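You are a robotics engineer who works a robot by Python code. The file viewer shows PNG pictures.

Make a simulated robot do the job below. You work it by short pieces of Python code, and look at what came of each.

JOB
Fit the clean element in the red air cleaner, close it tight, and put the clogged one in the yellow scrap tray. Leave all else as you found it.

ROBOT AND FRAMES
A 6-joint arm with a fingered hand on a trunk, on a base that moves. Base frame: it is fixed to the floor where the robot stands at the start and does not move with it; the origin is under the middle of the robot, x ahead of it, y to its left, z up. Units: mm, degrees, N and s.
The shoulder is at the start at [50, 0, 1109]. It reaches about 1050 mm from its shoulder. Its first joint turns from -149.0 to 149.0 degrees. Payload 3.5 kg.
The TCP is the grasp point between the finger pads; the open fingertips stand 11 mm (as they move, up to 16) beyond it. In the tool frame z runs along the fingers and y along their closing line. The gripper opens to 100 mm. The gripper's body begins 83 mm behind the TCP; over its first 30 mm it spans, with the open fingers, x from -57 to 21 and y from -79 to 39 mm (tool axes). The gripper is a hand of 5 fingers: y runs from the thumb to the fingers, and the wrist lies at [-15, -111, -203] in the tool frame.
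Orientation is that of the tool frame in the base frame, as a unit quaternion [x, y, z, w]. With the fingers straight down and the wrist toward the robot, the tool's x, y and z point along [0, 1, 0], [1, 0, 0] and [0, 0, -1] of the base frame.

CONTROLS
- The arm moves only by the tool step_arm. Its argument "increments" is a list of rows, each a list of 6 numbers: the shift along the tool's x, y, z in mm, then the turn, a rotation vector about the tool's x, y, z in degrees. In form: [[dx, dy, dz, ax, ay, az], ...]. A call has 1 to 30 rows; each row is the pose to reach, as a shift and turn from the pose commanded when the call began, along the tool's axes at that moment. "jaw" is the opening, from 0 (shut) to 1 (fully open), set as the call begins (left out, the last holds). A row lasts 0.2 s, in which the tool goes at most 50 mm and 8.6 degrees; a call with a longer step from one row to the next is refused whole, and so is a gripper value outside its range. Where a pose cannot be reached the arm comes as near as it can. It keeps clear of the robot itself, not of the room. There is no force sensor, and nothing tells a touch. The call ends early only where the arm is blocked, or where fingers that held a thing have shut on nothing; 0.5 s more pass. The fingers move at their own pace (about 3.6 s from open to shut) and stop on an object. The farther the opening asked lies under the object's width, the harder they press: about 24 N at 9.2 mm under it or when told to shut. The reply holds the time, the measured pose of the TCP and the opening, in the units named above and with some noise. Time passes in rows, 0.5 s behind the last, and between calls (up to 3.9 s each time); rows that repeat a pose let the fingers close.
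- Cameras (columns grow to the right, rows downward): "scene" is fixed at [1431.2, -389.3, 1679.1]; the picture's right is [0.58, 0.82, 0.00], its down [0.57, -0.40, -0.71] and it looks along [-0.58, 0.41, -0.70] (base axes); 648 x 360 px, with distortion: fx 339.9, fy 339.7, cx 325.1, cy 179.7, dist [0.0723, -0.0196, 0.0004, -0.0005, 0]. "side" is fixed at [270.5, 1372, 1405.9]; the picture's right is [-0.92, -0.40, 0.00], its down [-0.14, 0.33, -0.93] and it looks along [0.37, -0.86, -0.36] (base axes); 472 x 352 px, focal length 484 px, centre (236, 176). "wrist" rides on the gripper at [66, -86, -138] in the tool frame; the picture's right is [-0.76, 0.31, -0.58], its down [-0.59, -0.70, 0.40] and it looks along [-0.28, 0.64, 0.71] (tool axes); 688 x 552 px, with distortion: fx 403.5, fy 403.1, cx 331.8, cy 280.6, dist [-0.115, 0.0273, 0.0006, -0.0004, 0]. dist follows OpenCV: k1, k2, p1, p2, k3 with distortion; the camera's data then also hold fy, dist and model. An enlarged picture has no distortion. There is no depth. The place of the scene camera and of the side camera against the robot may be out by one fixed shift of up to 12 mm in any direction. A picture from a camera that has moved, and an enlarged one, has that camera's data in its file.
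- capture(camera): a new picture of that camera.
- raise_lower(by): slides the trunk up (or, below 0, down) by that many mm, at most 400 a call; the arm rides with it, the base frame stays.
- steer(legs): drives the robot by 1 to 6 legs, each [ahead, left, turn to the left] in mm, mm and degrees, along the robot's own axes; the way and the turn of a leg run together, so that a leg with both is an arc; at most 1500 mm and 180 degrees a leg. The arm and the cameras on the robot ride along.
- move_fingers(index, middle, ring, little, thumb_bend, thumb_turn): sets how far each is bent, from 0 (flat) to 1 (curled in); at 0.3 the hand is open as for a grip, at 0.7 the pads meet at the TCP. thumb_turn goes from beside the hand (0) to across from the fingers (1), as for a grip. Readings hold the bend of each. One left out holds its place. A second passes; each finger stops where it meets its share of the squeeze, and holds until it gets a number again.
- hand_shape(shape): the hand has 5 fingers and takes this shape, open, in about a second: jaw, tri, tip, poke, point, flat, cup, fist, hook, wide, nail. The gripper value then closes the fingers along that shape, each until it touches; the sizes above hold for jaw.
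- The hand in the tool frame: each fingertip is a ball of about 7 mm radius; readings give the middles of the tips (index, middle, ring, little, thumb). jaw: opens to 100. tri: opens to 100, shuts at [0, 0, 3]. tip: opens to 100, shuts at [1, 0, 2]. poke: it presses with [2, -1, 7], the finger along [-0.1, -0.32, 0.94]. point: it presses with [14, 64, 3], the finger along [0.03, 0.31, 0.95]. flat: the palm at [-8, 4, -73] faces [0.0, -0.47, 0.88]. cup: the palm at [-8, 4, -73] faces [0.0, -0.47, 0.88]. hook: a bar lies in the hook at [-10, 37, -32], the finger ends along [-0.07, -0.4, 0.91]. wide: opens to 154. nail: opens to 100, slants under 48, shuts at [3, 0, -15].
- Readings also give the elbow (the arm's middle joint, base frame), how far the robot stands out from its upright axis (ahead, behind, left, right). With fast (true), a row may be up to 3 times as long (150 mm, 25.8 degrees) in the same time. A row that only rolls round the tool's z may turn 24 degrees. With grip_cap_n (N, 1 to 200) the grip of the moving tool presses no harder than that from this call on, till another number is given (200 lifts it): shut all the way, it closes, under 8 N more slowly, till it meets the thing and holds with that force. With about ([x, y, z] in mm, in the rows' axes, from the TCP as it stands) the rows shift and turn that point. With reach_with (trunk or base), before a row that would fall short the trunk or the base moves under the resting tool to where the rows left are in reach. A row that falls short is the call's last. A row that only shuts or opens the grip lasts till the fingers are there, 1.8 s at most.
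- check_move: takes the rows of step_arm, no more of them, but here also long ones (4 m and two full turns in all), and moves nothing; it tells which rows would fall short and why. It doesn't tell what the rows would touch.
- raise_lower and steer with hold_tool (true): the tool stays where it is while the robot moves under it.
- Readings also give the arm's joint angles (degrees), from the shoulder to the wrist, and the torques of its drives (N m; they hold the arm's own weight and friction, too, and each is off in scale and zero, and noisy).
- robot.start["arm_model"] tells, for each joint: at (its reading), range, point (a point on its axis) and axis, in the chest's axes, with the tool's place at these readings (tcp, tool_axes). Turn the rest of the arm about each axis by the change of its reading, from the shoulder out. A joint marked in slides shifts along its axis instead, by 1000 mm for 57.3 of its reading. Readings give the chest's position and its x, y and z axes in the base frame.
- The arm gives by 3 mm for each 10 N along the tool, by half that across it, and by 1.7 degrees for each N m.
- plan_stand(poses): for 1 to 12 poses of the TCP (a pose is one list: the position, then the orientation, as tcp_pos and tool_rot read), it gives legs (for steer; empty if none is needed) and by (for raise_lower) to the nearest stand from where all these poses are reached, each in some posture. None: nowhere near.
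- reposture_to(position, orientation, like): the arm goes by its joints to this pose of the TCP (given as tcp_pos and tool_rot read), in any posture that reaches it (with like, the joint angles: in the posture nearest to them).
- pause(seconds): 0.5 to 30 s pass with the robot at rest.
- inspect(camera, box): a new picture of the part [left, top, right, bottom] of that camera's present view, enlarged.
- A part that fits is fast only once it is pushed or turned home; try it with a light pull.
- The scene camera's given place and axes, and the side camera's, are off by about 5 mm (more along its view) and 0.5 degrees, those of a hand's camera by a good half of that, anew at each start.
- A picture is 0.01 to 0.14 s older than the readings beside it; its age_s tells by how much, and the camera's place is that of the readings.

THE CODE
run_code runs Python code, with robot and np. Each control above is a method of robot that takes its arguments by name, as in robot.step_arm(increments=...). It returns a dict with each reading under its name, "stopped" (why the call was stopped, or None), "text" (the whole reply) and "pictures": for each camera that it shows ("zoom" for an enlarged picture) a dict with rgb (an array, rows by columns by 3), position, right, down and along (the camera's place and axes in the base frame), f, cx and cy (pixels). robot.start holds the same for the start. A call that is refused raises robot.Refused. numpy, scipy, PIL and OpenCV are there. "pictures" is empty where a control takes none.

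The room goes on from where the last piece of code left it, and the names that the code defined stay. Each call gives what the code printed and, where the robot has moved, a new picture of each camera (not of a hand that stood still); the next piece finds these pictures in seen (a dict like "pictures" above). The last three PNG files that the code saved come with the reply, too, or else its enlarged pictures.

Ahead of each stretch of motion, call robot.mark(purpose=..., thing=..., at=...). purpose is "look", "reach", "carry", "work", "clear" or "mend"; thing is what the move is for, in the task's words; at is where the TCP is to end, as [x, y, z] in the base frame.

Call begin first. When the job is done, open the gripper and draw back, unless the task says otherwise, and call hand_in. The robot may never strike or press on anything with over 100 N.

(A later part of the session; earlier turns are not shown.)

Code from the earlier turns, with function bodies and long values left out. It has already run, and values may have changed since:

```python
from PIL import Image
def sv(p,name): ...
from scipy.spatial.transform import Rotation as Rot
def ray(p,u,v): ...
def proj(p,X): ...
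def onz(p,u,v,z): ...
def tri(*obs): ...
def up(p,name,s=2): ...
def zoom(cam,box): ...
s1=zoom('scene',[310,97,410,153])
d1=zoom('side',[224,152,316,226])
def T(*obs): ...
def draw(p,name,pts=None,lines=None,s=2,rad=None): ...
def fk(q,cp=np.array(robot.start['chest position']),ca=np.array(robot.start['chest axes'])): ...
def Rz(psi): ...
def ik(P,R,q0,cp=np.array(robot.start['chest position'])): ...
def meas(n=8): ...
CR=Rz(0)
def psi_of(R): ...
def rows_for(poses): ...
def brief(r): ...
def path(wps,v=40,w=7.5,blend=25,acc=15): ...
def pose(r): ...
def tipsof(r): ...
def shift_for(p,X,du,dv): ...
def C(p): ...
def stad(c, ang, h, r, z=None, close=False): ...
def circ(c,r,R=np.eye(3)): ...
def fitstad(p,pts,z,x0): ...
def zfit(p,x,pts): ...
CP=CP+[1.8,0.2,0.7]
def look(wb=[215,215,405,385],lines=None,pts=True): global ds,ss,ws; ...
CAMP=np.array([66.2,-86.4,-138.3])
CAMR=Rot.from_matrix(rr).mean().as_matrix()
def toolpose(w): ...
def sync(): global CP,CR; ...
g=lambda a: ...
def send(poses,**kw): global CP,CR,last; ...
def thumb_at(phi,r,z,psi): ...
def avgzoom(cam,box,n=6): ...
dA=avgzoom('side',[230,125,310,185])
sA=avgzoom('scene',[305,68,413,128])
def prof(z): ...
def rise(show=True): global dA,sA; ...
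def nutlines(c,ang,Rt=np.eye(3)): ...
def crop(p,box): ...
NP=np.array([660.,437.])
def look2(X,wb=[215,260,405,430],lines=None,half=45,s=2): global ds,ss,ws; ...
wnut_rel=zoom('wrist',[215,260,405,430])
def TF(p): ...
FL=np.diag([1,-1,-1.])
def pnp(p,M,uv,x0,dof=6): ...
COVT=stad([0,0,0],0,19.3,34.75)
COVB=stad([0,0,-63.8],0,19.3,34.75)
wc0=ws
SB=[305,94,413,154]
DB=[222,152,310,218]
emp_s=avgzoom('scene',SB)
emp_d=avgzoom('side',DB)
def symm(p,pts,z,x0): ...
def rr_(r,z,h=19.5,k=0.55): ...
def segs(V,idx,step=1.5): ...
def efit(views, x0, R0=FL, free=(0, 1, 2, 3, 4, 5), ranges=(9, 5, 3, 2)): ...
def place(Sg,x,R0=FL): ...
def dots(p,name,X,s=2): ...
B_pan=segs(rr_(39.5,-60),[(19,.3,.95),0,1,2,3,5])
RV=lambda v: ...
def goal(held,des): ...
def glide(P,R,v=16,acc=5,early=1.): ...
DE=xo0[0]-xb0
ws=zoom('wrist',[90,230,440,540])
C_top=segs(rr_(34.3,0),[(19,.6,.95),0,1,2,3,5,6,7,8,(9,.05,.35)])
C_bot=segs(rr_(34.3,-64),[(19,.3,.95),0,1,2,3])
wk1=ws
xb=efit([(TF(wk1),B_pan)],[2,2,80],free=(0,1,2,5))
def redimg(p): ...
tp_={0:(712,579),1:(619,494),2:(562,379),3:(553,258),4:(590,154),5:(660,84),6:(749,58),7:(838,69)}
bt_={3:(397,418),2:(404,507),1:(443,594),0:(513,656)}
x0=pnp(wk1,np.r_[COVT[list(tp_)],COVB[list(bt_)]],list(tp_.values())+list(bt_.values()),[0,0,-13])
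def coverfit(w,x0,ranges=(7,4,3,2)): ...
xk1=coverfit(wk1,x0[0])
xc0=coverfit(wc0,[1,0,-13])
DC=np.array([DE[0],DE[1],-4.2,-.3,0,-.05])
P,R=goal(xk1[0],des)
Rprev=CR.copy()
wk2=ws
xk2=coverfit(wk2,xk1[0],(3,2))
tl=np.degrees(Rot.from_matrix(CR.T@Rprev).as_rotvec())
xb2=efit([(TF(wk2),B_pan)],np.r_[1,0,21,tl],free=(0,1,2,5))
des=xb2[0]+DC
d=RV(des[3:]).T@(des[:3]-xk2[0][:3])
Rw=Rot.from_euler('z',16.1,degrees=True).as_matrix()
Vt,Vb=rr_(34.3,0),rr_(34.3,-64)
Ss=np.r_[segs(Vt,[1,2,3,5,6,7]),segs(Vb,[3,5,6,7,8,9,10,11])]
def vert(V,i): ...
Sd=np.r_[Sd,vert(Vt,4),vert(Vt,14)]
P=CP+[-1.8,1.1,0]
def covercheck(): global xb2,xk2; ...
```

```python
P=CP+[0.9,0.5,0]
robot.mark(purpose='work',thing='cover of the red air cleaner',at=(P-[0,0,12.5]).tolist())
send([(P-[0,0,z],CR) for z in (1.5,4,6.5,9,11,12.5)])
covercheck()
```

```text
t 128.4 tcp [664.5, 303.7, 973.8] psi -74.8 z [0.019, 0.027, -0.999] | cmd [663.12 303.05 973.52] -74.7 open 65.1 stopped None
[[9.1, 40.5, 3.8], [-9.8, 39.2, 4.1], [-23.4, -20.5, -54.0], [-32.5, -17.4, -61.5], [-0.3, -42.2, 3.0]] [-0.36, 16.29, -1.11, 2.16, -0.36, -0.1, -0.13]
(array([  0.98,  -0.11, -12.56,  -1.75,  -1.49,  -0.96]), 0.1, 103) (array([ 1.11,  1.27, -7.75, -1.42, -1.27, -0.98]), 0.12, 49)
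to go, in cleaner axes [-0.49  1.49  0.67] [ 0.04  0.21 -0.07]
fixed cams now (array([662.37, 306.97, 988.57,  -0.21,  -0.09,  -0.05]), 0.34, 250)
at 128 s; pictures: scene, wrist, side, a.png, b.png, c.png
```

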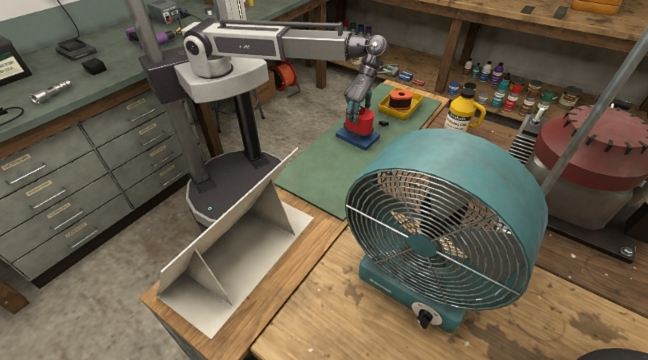

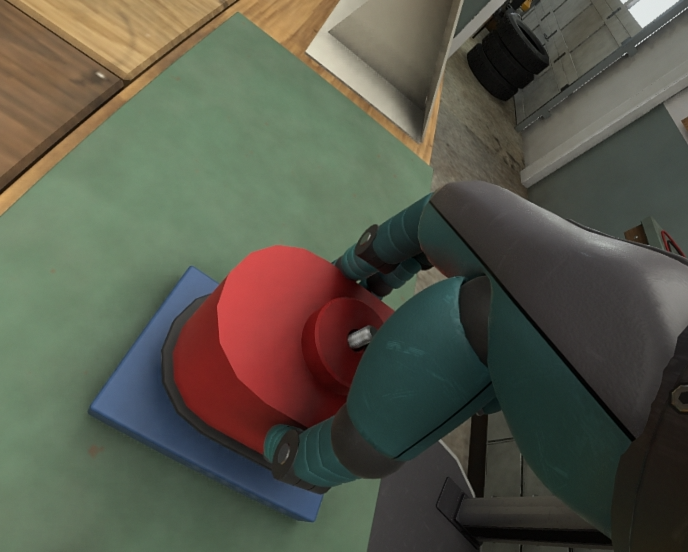

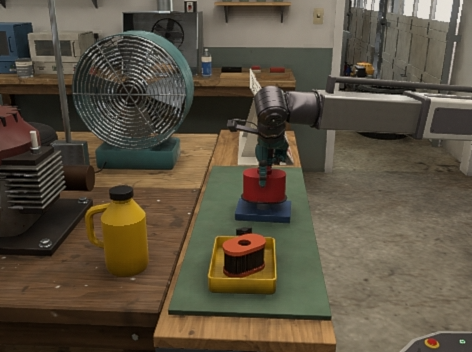

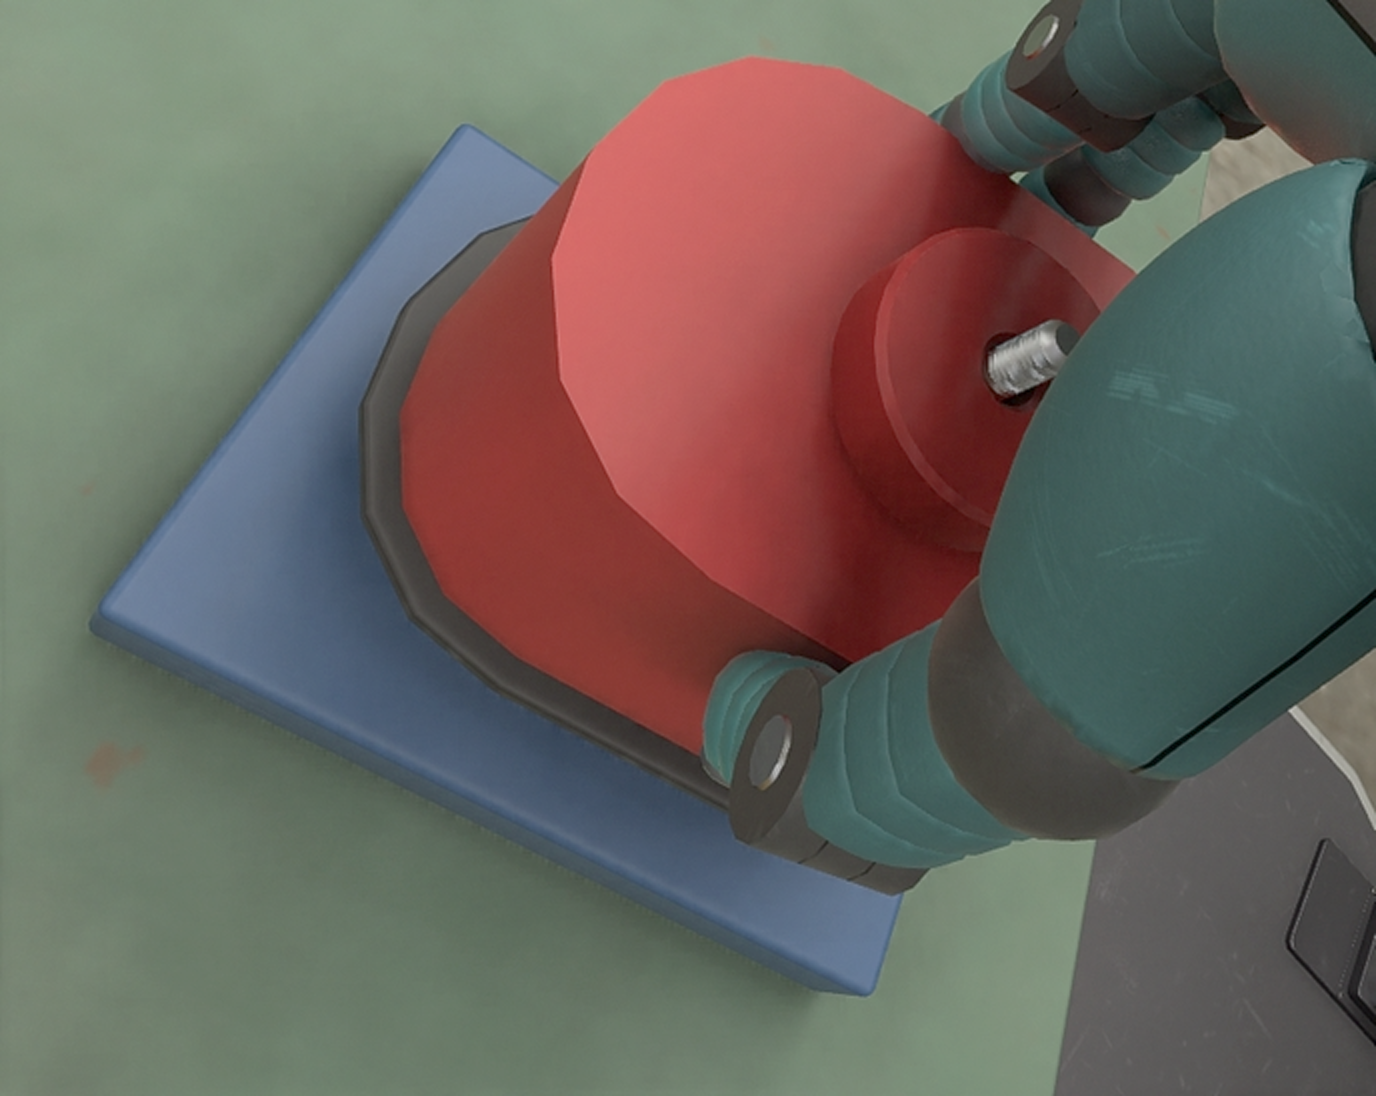

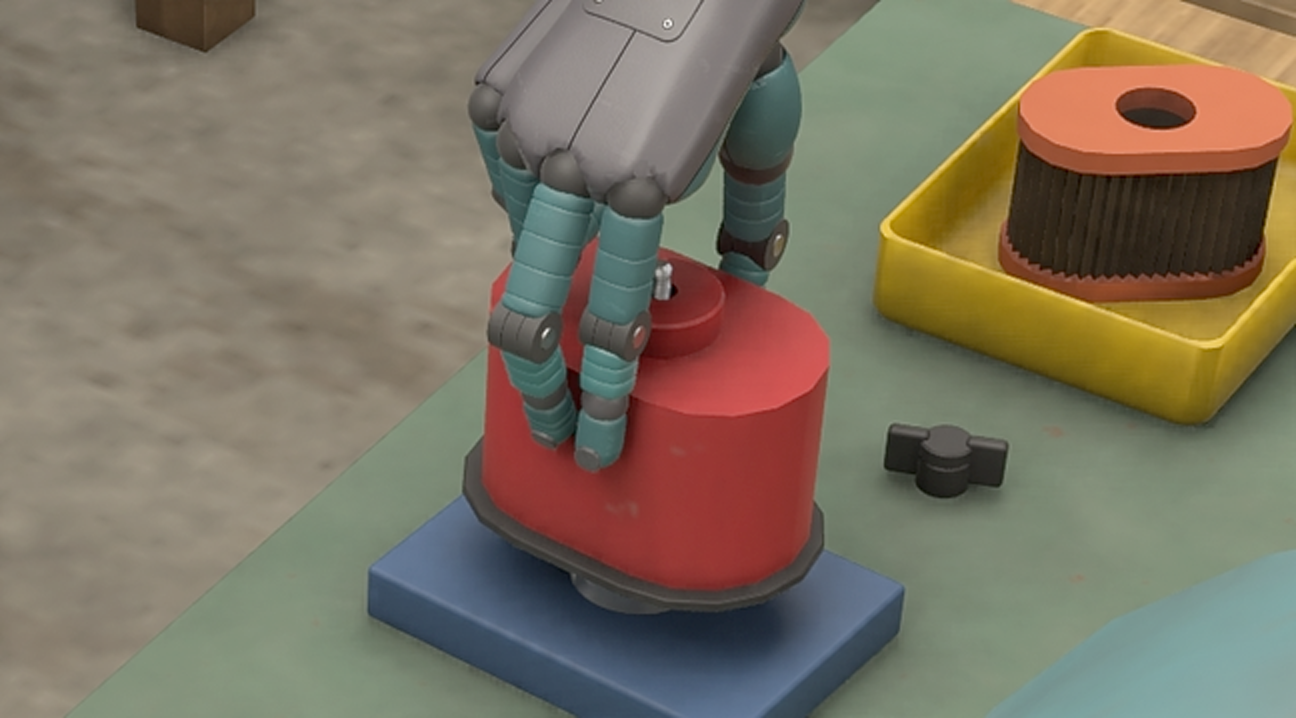

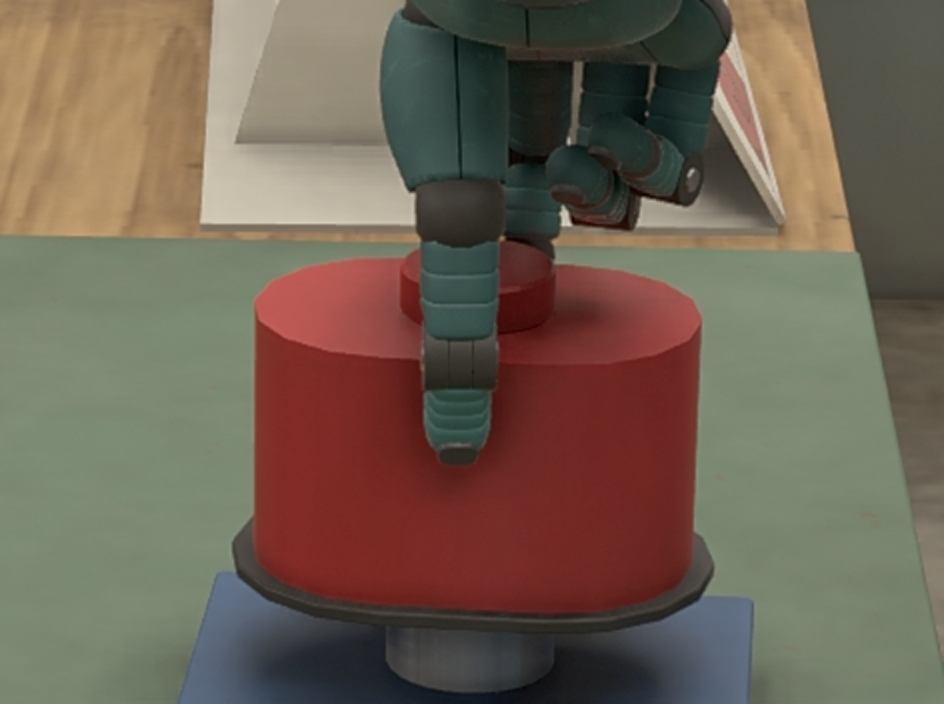

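```python
send([(CP+[0,-1.0,0.3],CR)])
robot.mark(purpose='clear',thing='cover of the red air cleaner',at=[663,303,1030])
send([(CP,CR)],jaw=0.88)
robot.mark(purpose='reach',thing='wing nut of the red air cleaner',at=[660,437,889.5])
ps=path([[CP[0],CP[1]+1,1050,-72],[*NP,1045,-54],[*NP,918,-52]],v=32,acc=12,blend=30)
k=next(i for i,(p,_) in enumerate(ps) if p[2]>1012)+1
send(ps[:k]);send(ps[k:],jaw=0.30)
ws=zoom('wrist',[215,260,405,430]);wm0=ws
def ring(r,z,a0,a1,n):
    a=np.radians(np.linspace(a0,a1,n));return np.stack([r*np.cos(a),r*np.sin(a),z+0*a,-np.sin(a),np.cos(a),0*a],1)
def tl_nut(x): 
    R=RV(x[3:6])@FL;return [l@R.T+x[:3] for l in nutlines([0,0,0],0)]
q=dict(ws);q['rgb']=g(ws['rgb']);draw(TF(q),'a.png',lines=tl_nut(np.array([1.5,1.5,44,0,0,0.])))
q=dict(wnut_rel);q['rgb']=g(q['rgb']);draw(TF(q),'b.png',lines=tl_nut(np.array([1.5,1.5,15.5,0,0,0.])))
cl_s=avgzoom('scene',SB);cl_d=avgzoom('side',DB);up(cl_s,'c.png')
```

```text
t 128.6 tcp [664.5, 303.7, 973.8] psi -74.8 z [0.019, 0.027, -0.999] | cmd [663.12 302.05 973.82] -74.7 open 65.1 stopped None
t 130.1 tcp [664.4, 303.6, 973.3] psi -74.8 z [0.017, 0.026, -1.0] | cmd [663.12 302.05 973.82] -74.7 open 90.7 stopped None
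t 131.2 tcp [665.3, 303.3, 1027.6] psi -72.6 z [0.002, 0.0, -1.0] | cmd [ 663.11  303.32 1027.22] -72.7 open 89.4 stopped None
t 133.7 tcp [661.1, 438.3, 917.1] psi -52.1 z [-0.002, -0.005, -1.0] | cmd [660. 437. 918.] -52.0 open 30.4 stopped None
at 134 s; pictures: scene, wrist, side, a.png, b.png, c.png
```

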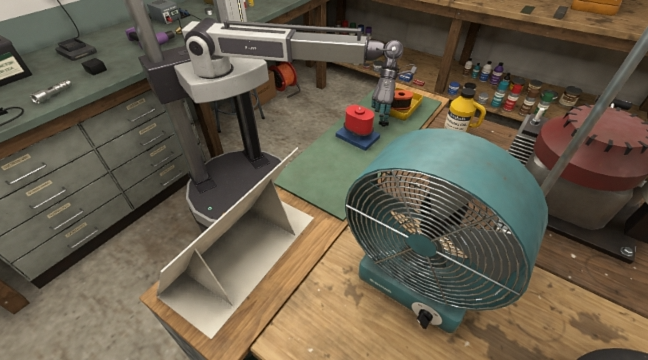

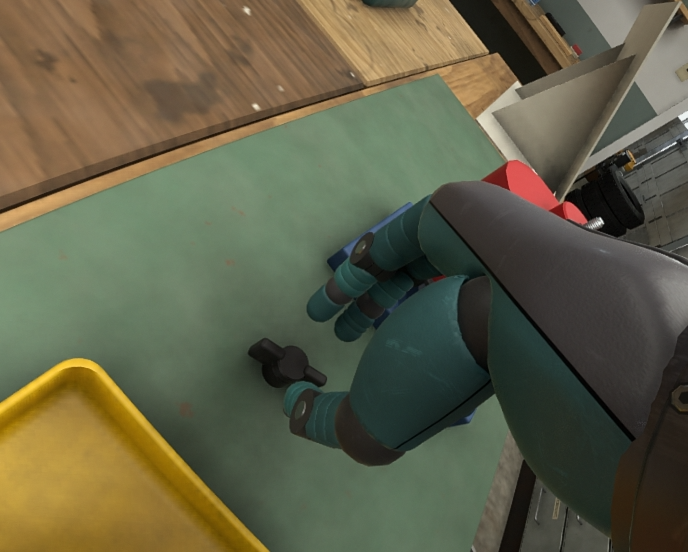

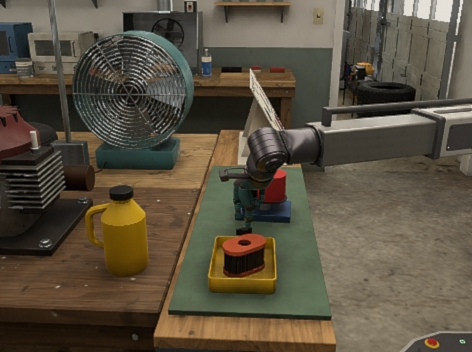

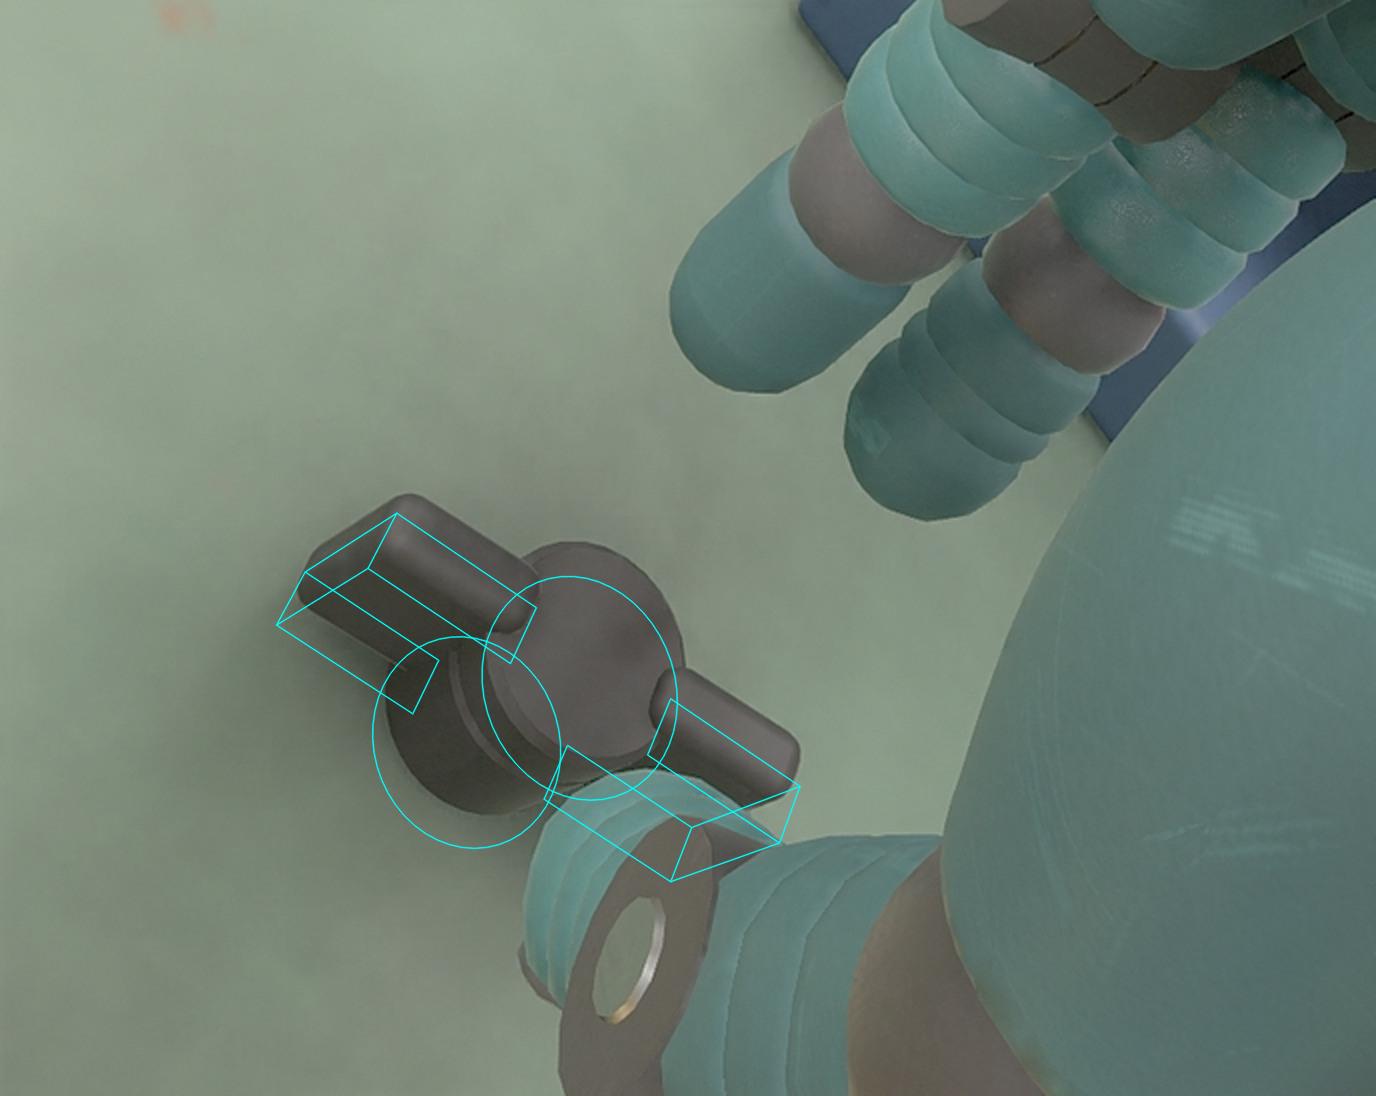

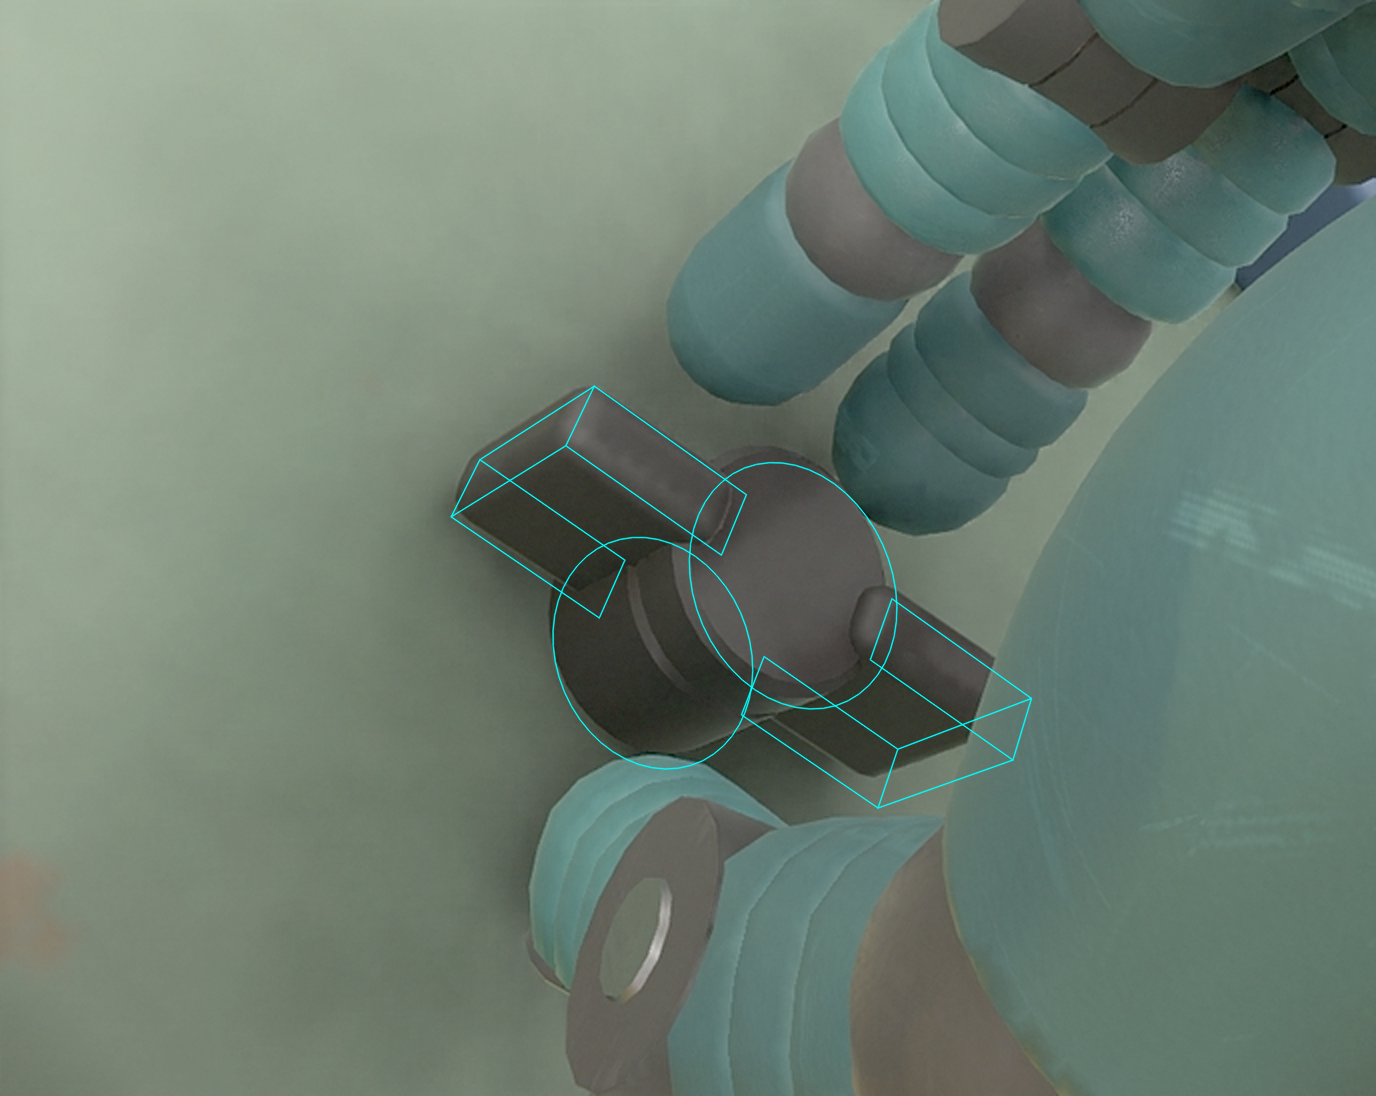

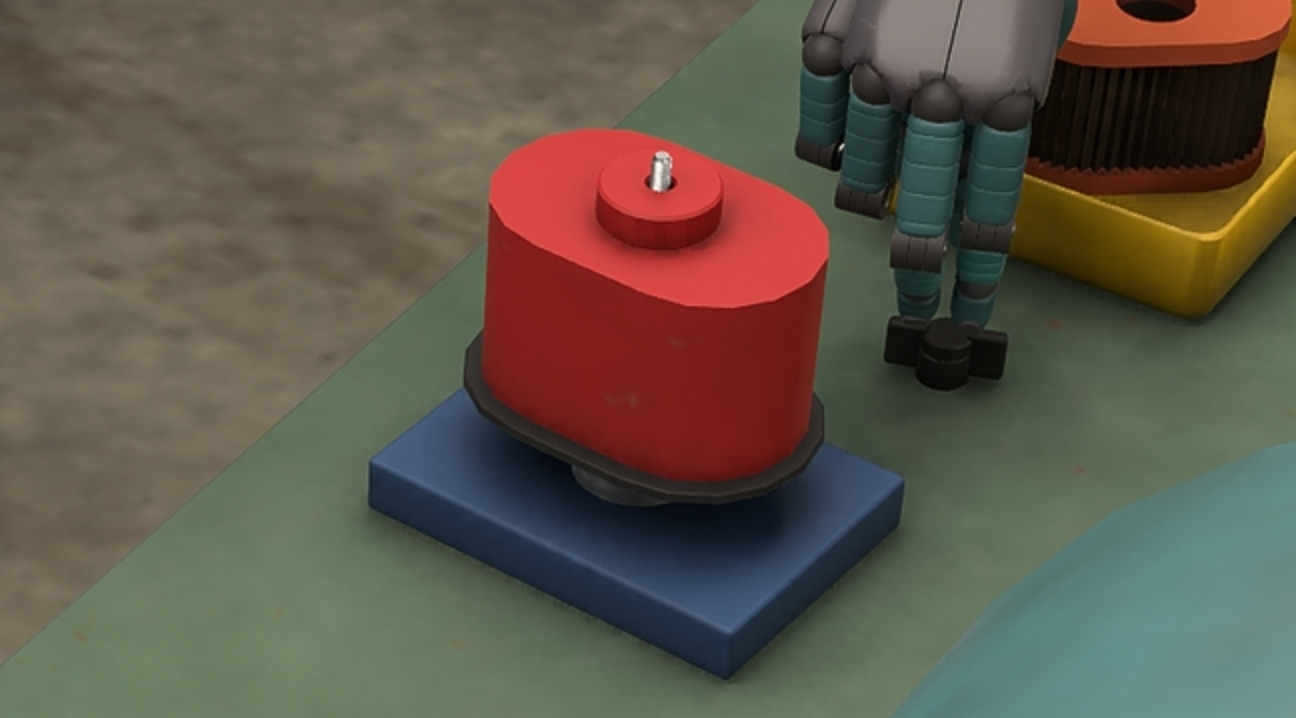

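```python
P=CP+CR@[0.8,1.8,28]
send(path([[*P,-51.5]],v=12,acc=6))
ws=zoom('wrist',[215,260,405,430]);wm1=ws
q=dict(ws);q['rgb']=g(ws['rgb']);draw(TF(q),'a.png',lines=tl_nut(np.array([1.5,1.5,15.5,0,0,0.])))
```

```text
t 135.0 tcp [661.4, 435.4, 889.1] psi -51.6 z [0.0, -0.006, -1.0] | cmd [661.74 436.07 890.  ] -51.5 open 30.3 stopped None
at 135 s; pictures: scene, wrist, side, a.png
```

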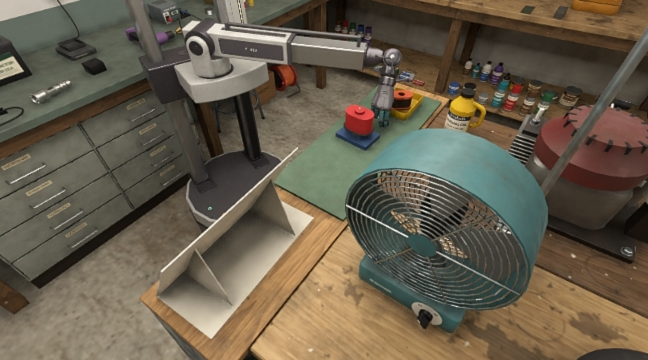

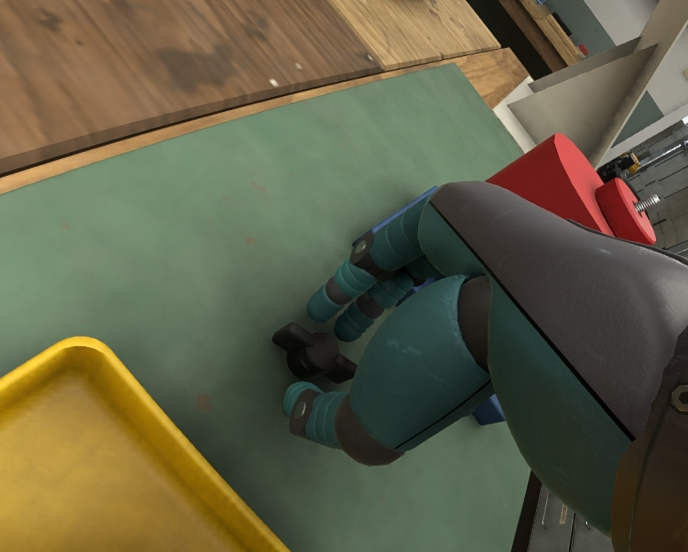

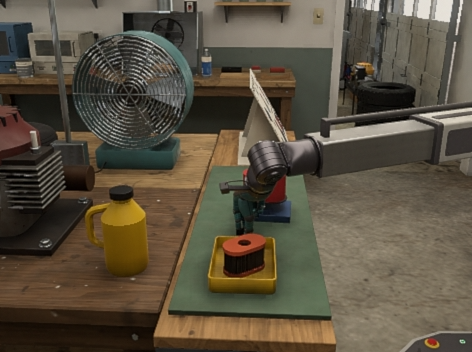

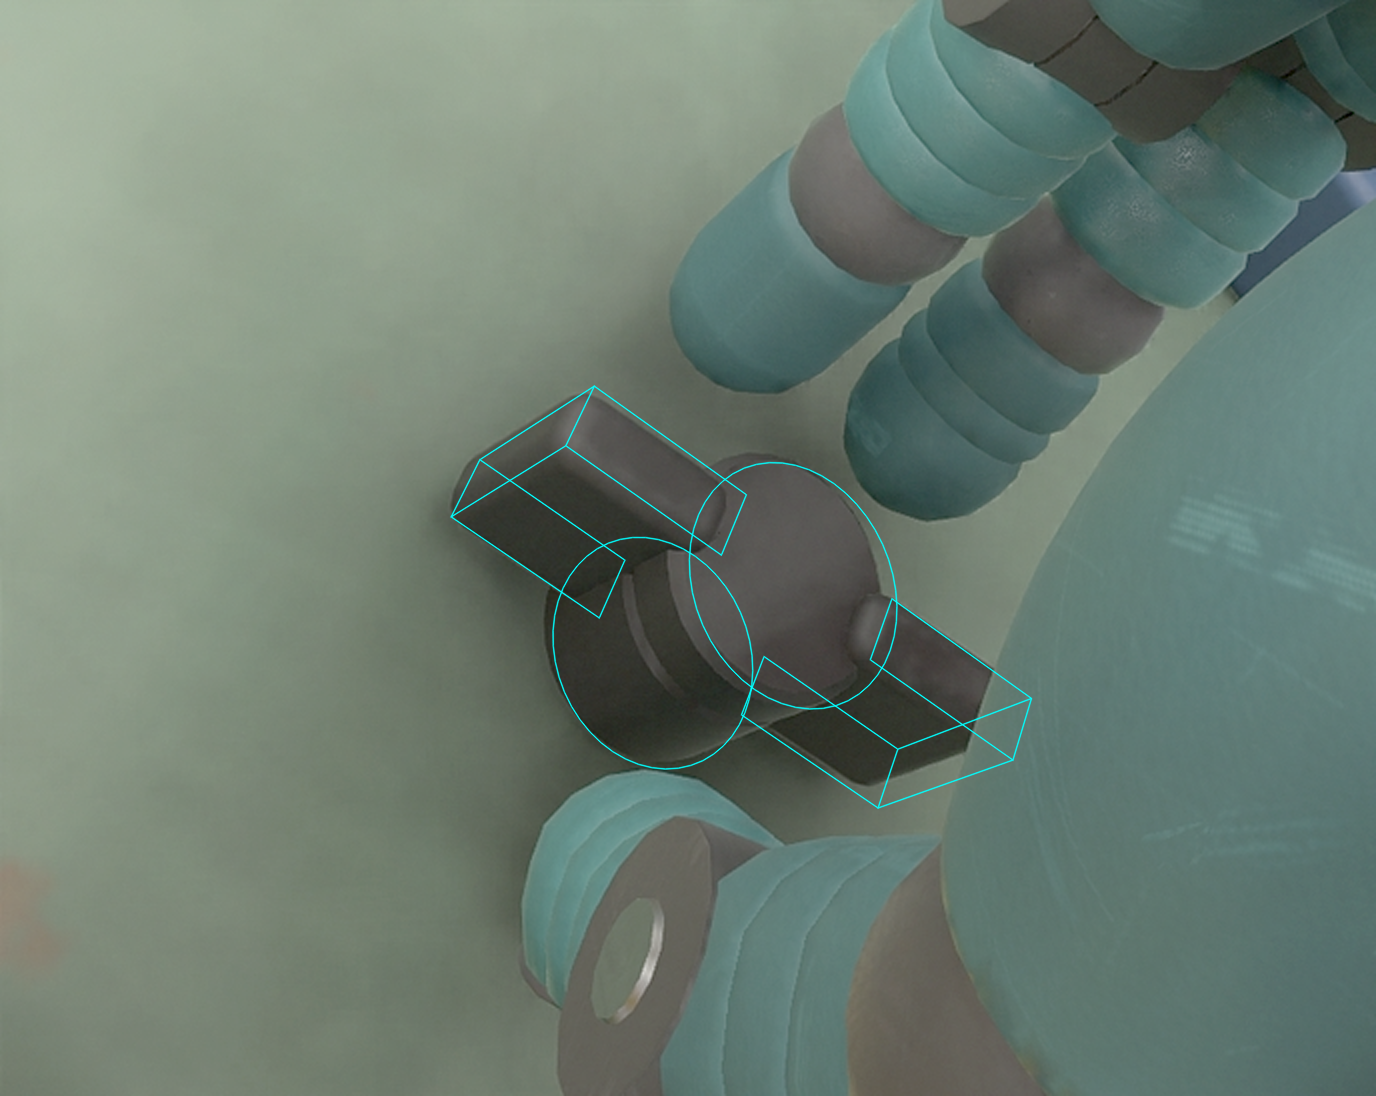

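```python
send([(CP+CR@[.6,0,0],CR)]*8,jaw=0,grip_cap_n=10);print(last['fingertips'])
wm2=zoom('wrist',[215,260,405,430])
assert 6<last['opening']<17
robot.mark(purpose='carry',thing='wing nut of the red air cleaner',at=[662.4,304.4,1018])
send(path([[CP[0],CP[1],940,-50],[662,425,1052,-15],[662.4,304.4,1056,45],[662.4,304.4,1031,45]],v=30,w=8.3,acc=7,blend=30))
def nutviews():
    global ws,dA,sA
    ws=zoom('wrist',[215,260,405,430]);dA=avgzoom('side',[230,125,310,185]);sA=avgzoom('scene',[305,68,413,128])
    Image.fromarray(g(np.concatenate([dA['rgb'][165:295,150:265],sA['rgb'][165:295,275:390]],1))).resize((1380,780),Image.BICUBIC).save('b.png')
    q=dict(ws);q['rgb']=g(ws['rgb']);up(q,'a.png');print(last['fingertips'],last['joint torques'])
nutviews()
```

```text
t 137.8 tcp [661.4, 435.4, 889.2] psi -51.6 z [0.0, -0.006, -1.0] | cmd [662.21 436.45 890.  ] -51.5 open 12.3 stopped None
[[8.8, 12.7, 2.5], [-9.8, 10.8, 4.1], [-23.1, -20.7, -53.8], [-31.8, -17.3, -62.8], [-0.6, -13.2, 1.6]]
t 141.7 tcp [661.6, 304.8, 1030.7] psi 44.8 z [-0.0, 0.004, -1.0] | cmd [ 662.4  304.4 1031. ] 45.0 open 12.3 stopped None
[[8.8, 12.7, 2.5], [-9.8, 10.8, 4.1], [-23.1, -20.7, -53.8], [-31.8, -17.3, -62.8], [-0.6, -13.2, 1.6]] [-0.01, 15.53, -0.61, 5.18, 0.35, 0.68, -0.02]
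at 142 s; pictures: scene, wrist, side, b.png, a.png
```

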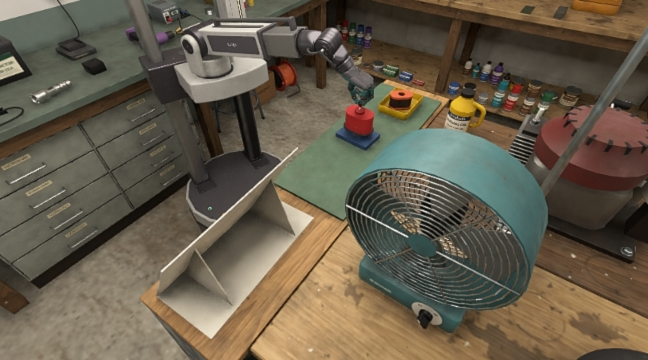

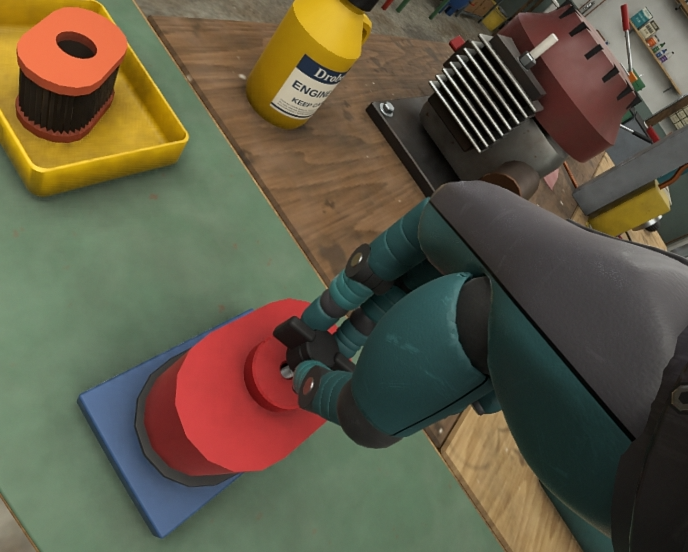

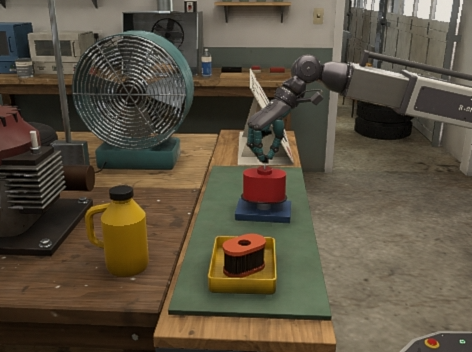

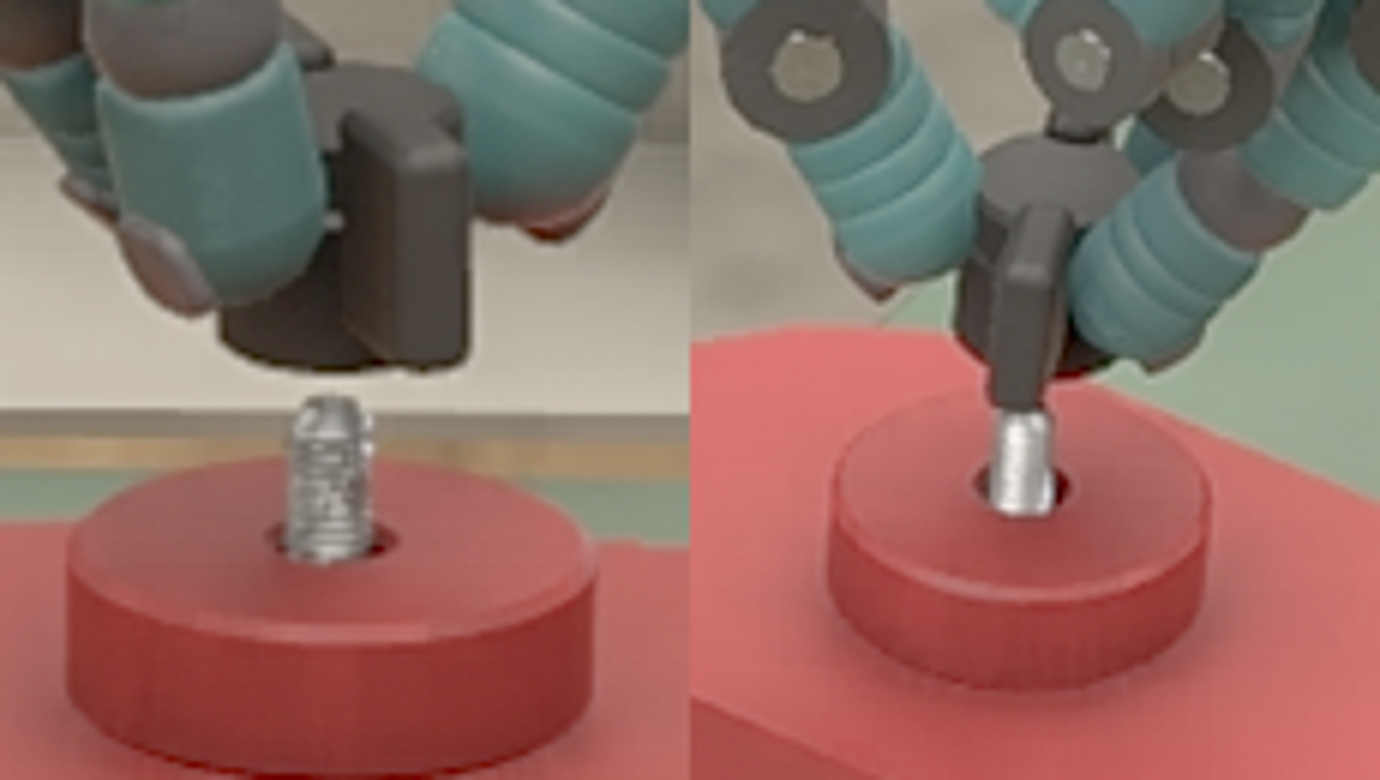

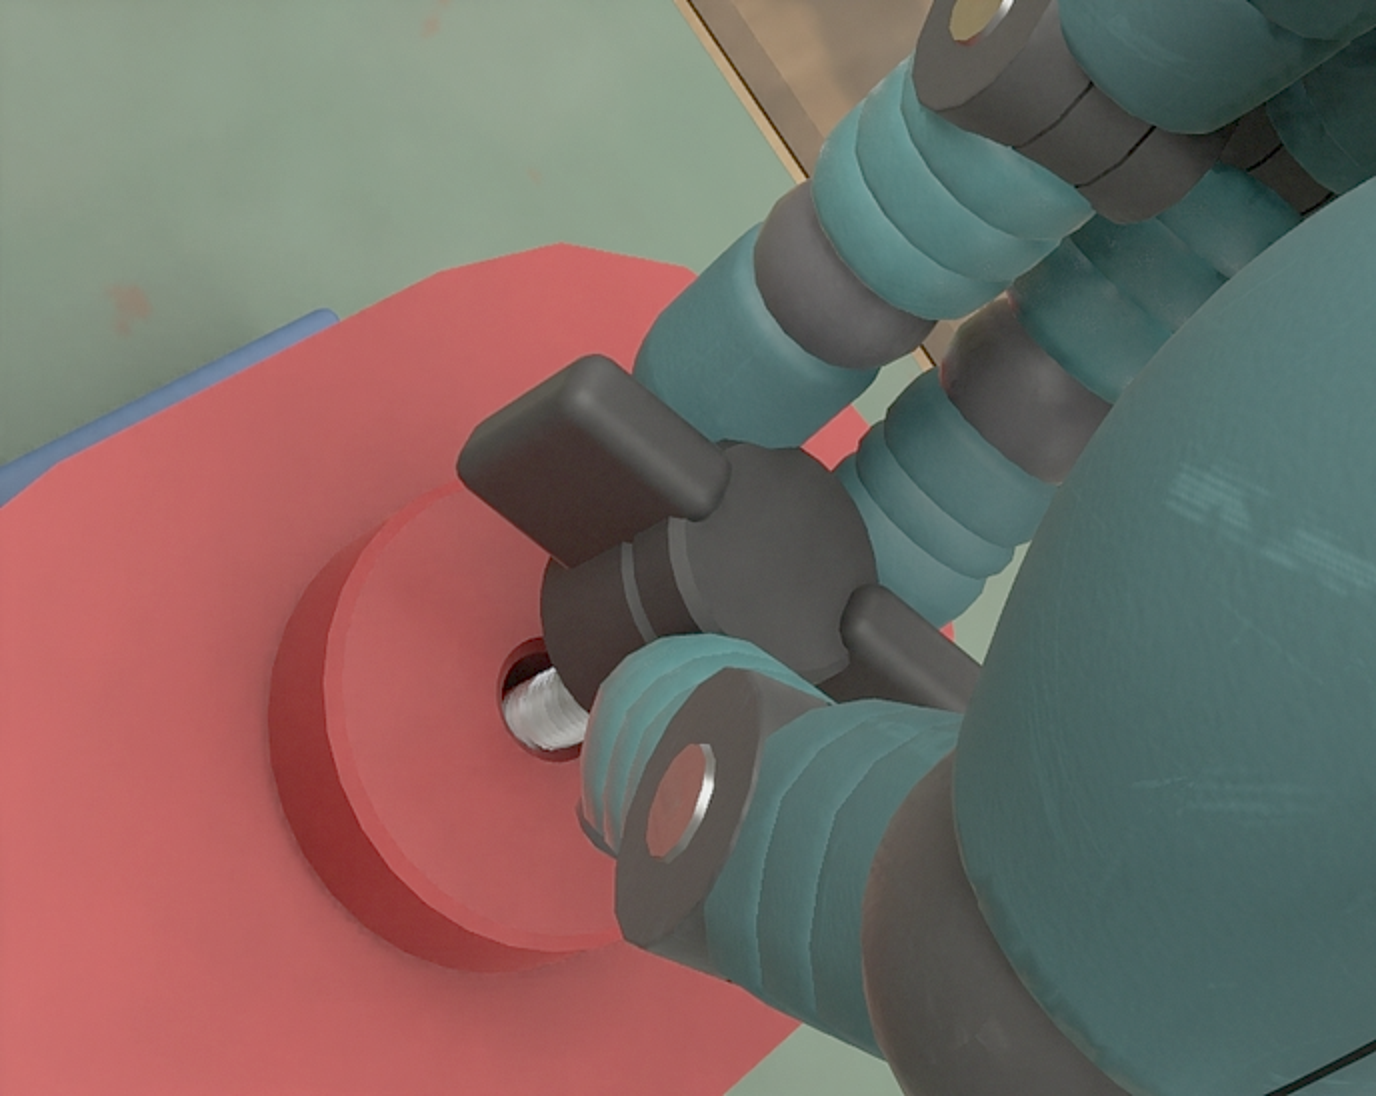

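```python
xcov=efit([(cl_s,np.r_[segs(Vt,[0,1,2,3,5,6,7,8,9,10,11,12,13,15,16,17]),segs(Vb,[3,5,6,7,8,9,10,11])]),(avgzoom('side',DB),Sd)],[662.4,306.4,988.8],R0=Rw,ranges=(4,3,2));print('cover',xcov)
def regwrist(w,Sg,xw,Pt,Rt):
    # wrist picture, placed so that it sees the cover where the fixed cameras do
    q=dict(w);q['position']=Pt+Rt@CAMP;q['right'],q['down'],q['along']=(Rt@RV([.25,0,0])@CAMR).T
    x=efit([(q,Sg)],np.r_[xw[:3],0,0,xw[5]],R0=Rw,free=(0,1,2,5),ranges=(14,8,4,2));print('reg',x)
    sh=xw[:3]-x[0][:3];q['position']=q['position']+sh;return q,x[0]
wbig=zoom('wrist',[90,230,440,540])
Sg=np.r_[segs(Vt,[0,1,9,10,11,12,13,15,16,17,18,19]),segs(Vb,[12,13,15,16])]
q,x=regwrist(wbig,Sg,xcov[0],CP,pose(last)[1])
dots(q,'a.png',place(Sg,np.r_[xcov[0][:3],x[3:]],Rw))
wq=dict(ws);wq.update({k:q[k] for k in('position','right','down','along')})
def arc(p,c,r,z,a0,a1,n=14):
    az=np.degrees(np.arctan2(*(p['position'][:2]-c)[::-1]));return ring(r,z,az+a0,az+a1,n)
c=np.array([662.5,305])
V=[(wq,arc(wq,c,8.5,0,-50,40,20)),(dA,arc(dA,c,8.5,0,-85,10,20)),(sA,np.r_[arc(sA,c,8.5,0,-88,-45,10),arc(sA,c,8.5,0,12,40,8)])]
xn=efit(V,[662,307,1015.5],R0=np.eye(3),free=(0,1,2),ranges=(7,4,2,2));print('nut bottom',xn)
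# stud axis from the bare stud pictures
def sil(p,c,r,z0,z1,n=20):
    az=np.arctan2(*(p['position'][:2]-c)[::-1]);return np.array([[r*np.cos(az+s),r*np.sin(az+s),z,0,0,1] for s in(np.pi/2,-np.pi/2) for z in np.linspace(z0,z1,n)])
xs=efit([(emp_s,sil(emp_s,c,3,-55,-22)),(emp_d,sil(emp_d,c,3,-62,-22))],[662.6,304.8,1010],R0=np.eye(3),free=(0,1),ranges=(3,2,2));print('stud',xs)
L=nutlines(xn[0][:3],130)+[circ([662.6,305,z],3) for z in(999.5,1009)]
wq2=dict(wq);wq2['rgb']=g(wq['rgb']);draw(wq2,'b.png',lines=L)
draw(crop(dA,[150,165,265,295]),'t1.png',lines=L,s=6);draw(crop(sA,[275,165,390,295]),'t2.png',lines=L,s=6)
Image.fromarray(np.concatenate([np.array(Image.open(n)) for n in('t1.png','t2.png')],1)).save('c.png')
import os;os.remove('t1.png');os.remove('t2.png')
```

```text
cover (array([662.18, 306.08, 988.66,   1.18,   0.29,   0.02]), 0.3, 309)
reg (array([662.35, 306.53, 987.78,   0.  ,   0.  ,  -0.08]), 0.19, 119)
nut bottom (array([ 661.31,  307.98, 1016.17,    0.  ,    0.  ,    0.  ]), 0.2, 58)
stud (array([ 663.53,  303.83, 1010.  ,    0.  ,    0.  ,    0.  ]), 0.22, 80)
at 142 s; pictures: a.png, b.png, c.png
```

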